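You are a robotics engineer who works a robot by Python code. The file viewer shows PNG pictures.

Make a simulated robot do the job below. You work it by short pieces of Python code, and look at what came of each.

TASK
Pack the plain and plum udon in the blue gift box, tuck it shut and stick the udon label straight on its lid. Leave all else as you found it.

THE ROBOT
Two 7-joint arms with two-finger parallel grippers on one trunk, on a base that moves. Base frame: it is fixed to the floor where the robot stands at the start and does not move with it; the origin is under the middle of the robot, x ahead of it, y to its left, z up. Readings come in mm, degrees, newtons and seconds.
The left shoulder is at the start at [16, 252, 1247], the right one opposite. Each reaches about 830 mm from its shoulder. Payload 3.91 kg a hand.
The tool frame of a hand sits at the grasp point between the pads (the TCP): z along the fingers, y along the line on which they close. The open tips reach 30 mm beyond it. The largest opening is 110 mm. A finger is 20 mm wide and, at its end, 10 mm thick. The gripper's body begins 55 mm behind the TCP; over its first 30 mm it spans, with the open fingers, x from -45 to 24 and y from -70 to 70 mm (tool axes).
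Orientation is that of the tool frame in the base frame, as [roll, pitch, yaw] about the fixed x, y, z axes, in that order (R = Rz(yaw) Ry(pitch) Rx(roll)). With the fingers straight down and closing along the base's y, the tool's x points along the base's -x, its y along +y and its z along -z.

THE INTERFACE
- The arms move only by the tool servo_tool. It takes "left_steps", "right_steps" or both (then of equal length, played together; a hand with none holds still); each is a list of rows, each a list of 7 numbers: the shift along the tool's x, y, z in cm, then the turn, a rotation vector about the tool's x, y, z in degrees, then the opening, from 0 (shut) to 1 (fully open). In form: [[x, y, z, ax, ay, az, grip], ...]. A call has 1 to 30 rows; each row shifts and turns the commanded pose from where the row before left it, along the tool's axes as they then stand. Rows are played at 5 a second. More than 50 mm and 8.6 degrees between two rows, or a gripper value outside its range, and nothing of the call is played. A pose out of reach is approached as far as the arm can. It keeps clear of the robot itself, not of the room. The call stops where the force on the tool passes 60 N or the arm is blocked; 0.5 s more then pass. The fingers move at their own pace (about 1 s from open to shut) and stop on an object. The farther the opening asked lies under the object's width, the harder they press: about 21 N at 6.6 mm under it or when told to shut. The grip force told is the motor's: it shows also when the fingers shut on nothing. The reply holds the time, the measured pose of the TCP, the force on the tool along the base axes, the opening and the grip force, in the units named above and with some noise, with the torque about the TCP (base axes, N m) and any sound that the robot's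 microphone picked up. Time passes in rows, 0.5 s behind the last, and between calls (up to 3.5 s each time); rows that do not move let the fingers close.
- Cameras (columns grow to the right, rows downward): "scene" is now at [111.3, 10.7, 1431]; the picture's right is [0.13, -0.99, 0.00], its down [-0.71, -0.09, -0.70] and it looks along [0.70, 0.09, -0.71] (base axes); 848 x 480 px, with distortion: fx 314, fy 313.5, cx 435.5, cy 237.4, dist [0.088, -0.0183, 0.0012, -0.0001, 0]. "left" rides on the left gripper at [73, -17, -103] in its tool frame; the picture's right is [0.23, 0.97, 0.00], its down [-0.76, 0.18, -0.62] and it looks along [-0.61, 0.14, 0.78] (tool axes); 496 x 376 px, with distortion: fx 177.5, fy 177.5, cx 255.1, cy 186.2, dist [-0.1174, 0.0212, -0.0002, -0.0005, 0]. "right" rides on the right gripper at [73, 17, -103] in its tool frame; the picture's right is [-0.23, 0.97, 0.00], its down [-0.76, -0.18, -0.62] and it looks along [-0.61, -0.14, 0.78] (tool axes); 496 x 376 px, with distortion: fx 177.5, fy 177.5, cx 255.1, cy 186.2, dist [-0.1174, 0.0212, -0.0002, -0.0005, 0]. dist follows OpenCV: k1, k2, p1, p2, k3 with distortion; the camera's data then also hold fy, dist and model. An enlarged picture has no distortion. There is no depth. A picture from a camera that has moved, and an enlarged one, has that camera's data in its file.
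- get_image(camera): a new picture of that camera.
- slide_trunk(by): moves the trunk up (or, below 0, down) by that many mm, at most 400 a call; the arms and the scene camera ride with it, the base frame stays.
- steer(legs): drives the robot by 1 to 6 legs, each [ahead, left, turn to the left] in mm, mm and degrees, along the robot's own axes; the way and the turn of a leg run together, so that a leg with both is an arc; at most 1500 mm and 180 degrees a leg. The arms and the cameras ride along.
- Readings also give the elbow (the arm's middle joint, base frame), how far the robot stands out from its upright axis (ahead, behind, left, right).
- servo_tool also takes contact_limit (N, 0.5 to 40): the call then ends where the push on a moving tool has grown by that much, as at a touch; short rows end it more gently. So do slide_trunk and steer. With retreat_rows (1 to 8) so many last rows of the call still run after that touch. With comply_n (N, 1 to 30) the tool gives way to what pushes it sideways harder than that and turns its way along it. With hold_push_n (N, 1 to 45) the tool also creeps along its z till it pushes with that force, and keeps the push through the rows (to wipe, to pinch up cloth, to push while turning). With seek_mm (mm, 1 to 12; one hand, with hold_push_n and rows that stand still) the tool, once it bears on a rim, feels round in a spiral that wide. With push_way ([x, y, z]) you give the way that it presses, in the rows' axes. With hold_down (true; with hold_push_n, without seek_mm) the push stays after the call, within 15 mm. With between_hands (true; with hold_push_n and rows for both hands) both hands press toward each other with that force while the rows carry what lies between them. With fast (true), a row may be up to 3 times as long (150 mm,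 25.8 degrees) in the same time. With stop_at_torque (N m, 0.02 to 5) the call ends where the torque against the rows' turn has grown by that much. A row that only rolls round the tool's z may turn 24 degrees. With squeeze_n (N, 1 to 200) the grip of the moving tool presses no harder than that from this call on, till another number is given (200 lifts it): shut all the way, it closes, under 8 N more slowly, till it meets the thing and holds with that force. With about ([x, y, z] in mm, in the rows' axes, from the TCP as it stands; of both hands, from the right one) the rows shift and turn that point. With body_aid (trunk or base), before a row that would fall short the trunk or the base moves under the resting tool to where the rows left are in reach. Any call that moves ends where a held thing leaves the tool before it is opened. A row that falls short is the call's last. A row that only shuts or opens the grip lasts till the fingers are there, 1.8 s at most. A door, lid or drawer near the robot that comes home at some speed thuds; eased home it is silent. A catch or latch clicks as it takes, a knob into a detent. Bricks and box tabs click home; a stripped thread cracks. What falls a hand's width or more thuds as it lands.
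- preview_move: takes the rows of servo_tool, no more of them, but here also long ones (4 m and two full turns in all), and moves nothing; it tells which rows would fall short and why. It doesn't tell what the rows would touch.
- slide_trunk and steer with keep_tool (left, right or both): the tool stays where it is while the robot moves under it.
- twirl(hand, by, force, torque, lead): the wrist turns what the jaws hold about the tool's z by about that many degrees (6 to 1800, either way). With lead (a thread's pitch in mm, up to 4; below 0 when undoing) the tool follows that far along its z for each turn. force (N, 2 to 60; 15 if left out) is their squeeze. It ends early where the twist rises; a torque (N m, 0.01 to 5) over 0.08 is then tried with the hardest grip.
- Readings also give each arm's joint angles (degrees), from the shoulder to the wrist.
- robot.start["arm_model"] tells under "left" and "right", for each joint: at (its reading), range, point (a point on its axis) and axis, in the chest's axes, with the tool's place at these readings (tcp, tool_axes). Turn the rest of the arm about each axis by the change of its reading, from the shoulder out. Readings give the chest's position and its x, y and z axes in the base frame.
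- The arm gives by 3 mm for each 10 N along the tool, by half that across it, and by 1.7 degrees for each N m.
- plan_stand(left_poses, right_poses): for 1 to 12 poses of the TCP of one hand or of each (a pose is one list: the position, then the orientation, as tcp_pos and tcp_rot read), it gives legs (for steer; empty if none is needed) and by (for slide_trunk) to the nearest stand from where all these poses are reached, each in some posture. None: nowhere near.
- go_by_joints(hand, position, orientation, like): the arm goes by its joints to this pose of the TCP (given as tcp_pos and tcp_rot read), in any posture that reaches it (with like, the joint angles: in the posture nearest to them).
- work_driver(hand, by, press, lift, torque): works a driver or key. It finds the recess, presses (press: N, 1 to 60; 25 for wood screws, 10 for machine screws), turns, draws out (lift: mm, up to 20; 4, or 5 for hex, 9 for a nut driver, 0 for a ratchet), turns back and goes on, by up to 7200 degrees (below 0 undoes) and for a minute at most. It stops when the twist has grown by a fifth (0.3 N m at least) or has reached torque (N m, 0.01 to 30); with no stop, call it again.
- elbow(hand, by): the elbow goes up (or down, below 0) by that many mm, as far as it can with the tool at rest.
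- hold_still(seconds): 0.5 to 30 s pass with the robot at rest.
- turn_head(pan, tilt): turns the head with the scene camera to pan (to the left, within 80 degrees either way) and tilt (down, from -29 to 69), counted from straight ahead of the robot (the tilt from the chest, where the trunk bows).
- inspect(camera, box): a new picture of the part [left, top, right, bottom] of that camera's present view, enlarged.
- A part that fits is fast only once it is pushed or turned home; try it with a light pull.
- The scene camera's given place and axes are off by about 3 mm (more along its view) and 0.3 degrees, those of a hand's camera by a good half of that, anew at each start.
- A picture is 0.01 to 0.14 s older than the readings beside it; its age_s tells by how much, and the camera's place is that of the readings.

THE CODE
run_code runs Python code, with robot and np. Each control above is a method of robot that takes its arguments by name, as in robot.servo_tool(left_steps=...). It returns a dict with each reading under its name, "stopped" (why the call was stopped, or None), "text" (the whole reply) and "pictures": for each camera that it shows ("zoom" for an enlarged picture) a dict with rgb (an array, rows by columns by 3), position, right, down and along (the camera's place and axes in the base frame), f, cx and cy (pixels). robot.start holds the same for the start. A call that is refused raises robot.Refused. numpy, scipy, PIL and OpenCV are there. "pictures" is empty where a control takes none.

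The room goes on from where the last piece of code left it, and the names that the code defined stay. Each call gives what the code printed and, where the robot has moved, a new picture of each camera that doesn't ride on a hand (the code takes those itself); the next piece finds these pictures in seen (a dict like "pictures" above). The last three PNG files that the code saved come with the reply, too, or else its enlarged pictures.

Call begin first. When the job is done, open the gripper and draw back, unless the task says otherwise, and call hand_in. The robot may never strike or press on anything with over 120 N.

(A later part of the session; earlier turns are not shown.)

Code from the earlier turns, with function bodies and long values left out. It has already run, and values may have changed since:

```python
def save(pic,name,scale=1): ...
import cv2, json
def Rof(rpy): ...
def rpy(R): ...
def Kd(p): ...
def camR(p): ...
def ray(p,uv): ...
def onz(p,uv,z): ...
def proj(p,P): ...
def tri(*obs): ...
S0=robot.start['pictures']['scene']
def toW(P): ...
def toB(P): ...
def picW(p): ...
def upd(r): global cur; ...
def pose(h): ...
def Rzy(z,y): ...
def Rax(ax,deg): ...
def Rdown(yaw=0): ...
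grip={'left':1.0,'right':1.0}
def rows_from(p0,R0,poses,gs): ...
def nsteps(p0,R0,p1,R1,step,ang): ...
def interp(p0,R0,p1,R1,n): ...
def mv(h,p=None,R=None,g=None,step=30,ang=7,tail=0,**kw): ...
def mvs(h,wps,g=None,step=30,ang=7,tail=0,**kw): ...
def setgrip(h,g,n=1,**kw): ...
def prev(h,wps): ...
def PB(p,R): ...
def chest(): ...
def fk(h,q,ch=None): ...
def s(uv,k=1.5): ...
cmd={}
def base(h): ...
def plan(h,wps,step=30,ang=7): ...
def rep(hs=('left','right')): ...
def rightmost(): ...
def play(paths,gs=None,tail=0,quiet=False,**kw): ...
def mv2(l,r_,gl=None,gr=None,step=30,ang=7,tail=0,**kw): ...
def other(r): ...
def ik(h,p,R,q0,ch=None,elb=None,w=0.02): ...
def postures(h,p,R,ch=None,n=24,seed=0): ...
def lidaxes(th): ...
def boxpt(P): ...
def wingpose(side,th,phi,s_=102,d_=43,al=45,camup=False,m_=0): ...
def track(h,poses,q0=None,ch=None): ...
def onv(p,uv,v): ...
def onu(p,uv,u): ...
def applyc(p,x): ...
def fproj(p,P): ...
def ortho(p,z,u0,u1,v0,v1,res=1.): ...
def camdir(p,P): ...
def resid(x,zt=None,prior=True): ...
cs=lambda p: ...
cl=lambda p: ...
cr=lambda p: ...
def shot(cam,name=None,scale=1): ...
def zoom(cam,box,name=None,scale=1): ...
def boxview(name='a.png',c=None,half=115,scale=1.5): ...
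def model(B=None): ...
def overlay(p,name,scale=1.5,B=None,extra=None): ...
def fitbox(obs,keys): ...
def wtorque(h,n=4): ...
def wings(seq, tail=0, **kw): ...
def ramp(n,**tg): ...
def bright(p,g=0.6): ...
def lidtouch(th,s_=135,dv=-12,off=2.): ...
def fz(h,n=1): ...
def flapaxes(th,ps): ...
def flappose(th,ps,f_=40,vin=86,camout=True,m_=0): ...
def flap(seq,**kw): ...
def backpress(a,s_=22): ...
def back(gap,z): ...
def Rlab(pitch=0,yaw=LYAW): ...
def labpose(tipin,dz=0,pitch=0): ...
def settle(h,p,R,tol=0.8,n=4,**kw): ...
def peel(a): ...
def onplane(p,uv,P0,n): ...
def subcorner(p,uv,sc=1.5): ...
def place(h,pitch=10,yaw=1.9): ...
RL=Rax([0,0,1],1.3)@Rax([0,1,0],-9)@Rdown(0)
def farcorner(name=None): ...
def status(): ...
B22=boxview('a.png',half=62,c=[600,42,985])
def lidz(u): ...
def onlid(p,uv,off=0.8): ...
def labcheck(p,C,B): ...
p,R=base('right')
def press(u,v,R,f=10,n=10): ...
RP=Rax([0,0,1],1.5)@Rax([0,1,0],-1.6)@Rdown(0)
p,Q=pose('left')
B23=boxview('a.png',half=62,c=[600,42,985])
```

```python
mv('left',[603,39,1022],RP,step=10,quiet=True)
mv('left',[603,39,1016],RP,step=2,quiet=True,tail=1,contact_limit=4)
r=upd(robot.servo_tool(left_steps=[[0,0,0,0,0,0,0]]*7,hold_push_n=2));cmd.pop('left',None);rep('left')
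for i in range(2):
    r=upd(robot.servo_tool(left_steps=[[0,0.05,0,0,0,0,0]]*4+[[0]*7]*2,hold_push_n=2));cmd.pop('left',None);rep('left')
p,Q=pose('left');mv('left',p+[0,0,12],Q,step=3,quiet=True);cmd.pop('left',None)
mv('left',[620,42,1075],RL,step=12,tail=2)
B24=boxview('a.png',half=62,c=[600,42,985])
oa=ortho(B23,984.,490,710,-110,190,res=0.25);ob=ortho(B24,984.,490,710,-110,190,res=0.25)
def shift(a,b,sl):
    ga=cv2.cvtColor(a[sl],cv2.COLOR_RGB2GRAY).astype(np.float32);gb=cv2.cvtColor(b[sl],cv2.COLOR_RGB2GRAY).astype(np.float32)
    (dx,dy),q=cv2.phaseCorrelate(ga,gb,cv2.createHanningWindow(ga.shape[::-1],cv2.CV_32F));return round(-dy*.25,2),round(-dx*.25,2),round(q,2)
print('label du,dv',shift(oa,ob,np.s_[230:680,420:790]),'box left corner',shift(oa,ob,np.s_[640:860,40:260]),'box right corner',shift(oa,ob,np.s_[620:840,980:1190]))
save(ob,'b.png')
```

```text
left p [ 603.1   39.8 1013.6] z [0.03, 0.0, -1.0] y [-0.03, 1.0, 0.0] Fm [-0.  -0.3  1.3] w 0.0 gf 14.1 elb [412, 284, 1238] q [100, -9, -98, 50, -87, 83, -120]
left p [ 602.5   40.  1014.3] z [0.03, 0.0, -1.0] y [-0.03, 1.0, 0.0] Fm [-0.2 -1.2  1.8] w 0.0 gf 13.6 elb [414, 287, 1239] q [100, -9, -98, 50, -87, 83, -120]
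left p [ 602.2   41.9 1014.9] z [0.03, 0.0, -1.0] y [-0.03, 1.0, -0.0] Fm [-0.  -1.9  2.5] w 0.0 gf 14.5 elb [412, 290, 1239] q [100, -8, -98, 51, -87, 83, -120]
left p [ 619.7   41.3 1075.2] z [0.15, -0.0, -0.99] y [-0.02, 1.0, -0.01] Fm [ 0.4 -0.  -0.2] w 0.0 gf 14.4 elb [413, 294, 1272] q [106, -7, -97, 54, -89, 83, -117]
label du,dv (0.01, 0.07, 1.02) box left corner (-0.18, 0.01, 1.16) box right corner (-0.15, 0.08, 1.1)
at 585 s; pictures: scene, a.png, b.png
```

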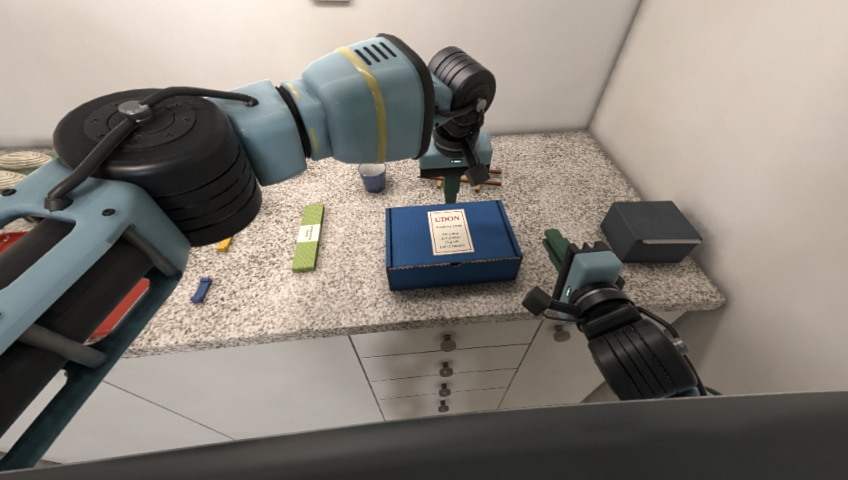

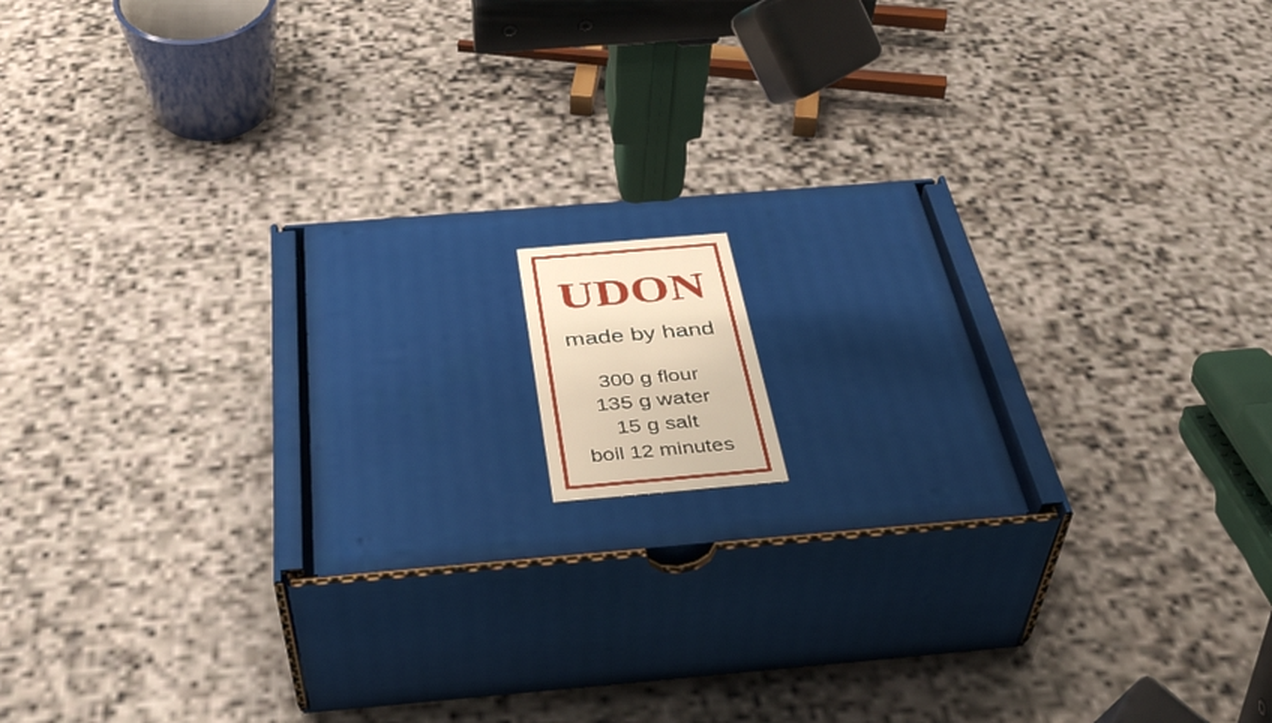

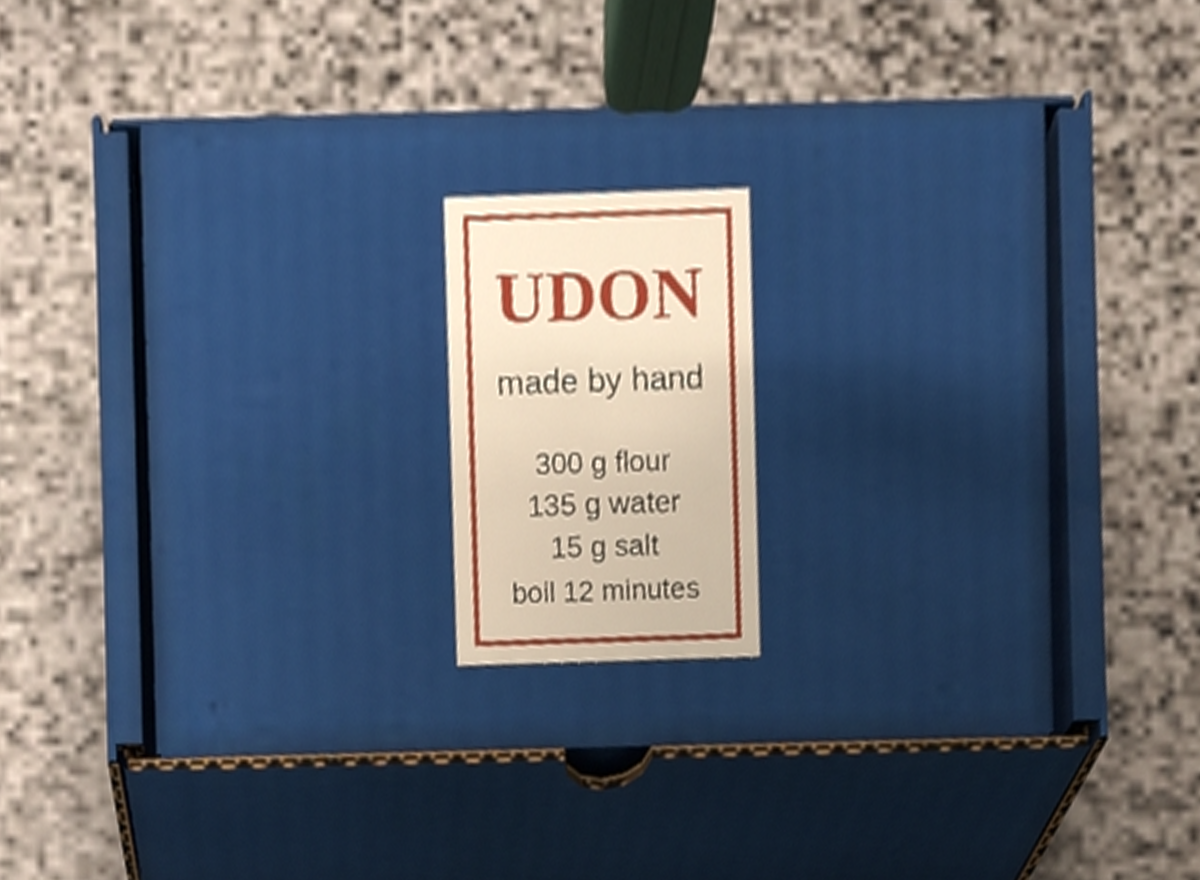

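```python
mv('left',[500,290,1140],Rdown(0),step=20)
r=other(robot.steer(legs=[[-110,30,0]]));print(r['stopped'],rightmost())
grip.update(left=1.,right=1.)
upd(robot.servo_tool(left_steps=[[0,0,0,0,0,0,1]]*6,right_steps=[[0,0,0,0,0,0,1]]*6,squeeze_n=200));rep()
upd(robot.turn_head(pan=0,tilt=38))
upd(robot.hold_still(seconds=15))
Sf=shot('scene')
o0=ortho(cs(picW(S0)),912.,430,1090,-470,900,res=1.2);o1=ortho(Sf,912.,430,1090,-470,900,res=1.2)
save(np.concatenate([o0,o1],0),'a.png')
Bf=boxview('b.png',half=60,c=[600,42,970])
uv=proj(Sf,[600,-365,950])[0];Qf=zoom('scene',[uv[0]-45,uv[1]-35,uv[0]+45,uv[1]+35],'c.png')
```

```text
left p [ 500.6  289.6 1140.2] z [0.0, 0.0, -1.0] y [-0.0, 1.0, -0.0] F [-0.9  0.   0.1] w 0.0 gf 13.5 elb [353, 560, 1308] q [115, 41, -93, 108, -78, 93, -113]
None -300.0406924235425
left p [ 390.7  319.7 1138.4] z [-0.0, 0.0, -1.0] y [-0.0, 1.0, 0.0] Fm [ 0.1 -0.1 -0.1] w 110.3 gf 0.0 elb [247, 593, 1308] q [115, 41, -93, 108, -78, 93, -112]
right p [ 372.   -77.  1060.7] z [0.98, 0.04, -0.18] y [0.18, 0.01, 0.98] Fm [ 0.1 -0.  -0. ] w 109.4 gf 0.1 elb [-36, -232, 935] q [3, 23, -17, 144, -17, -56, 123]
at 609 s; pictures: scene, a.png, b.png, c.png
```

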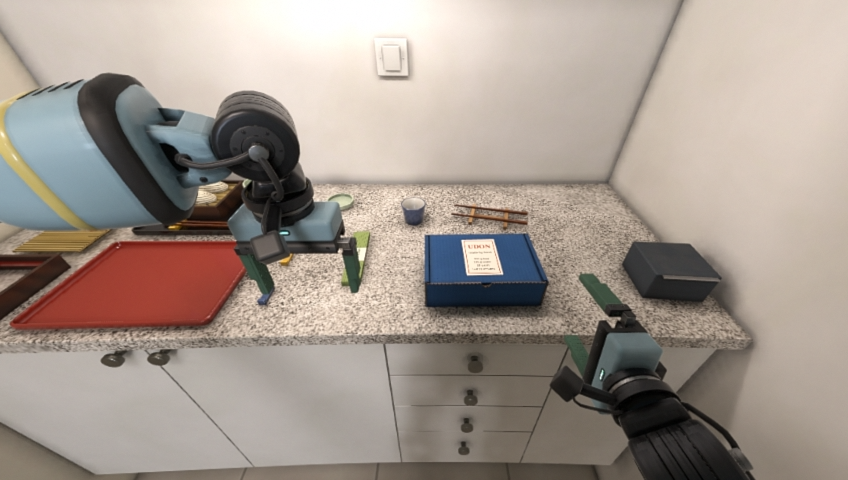

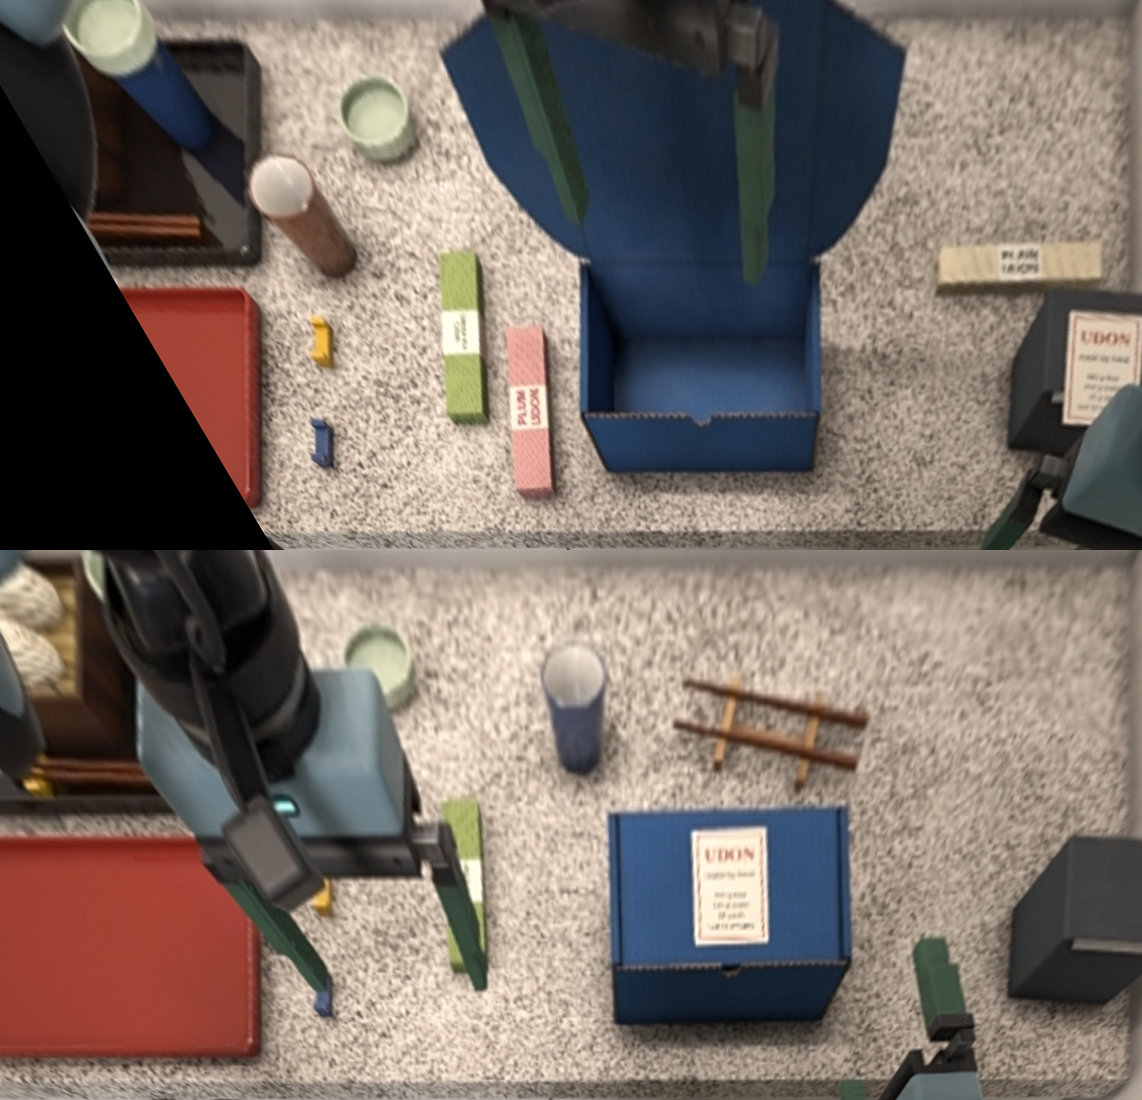

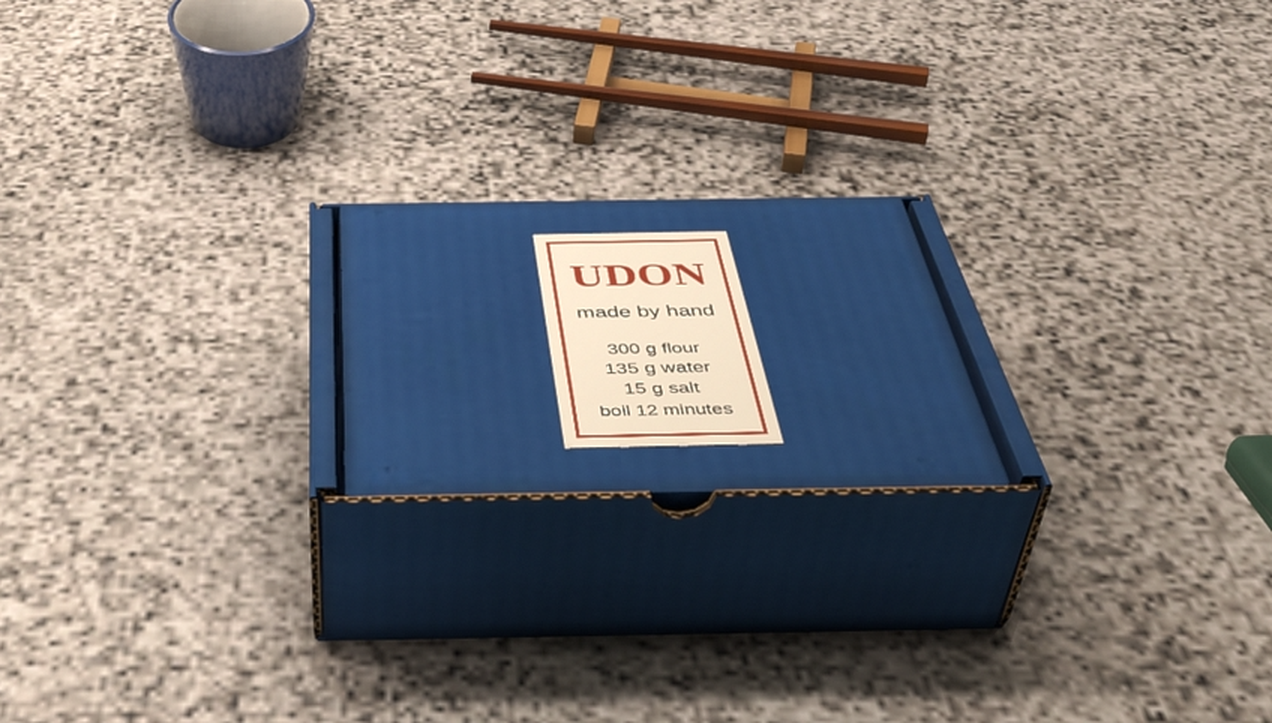

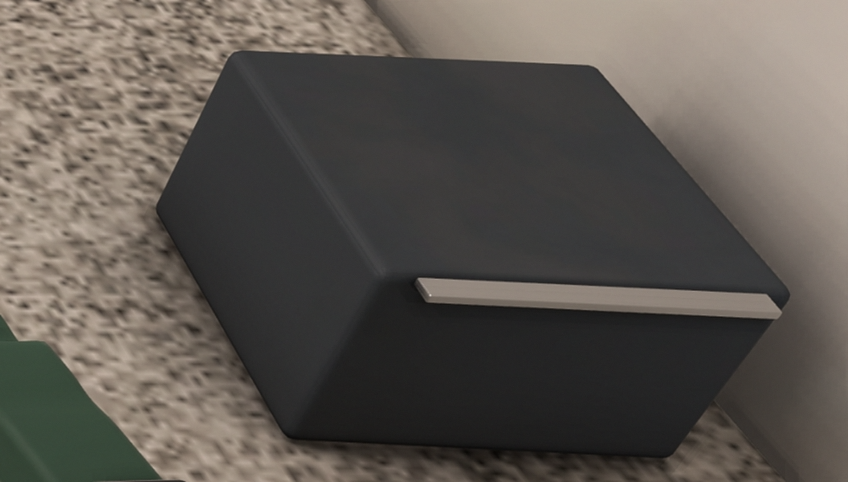

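Request:
hand_in()

```text
Handed in.
```

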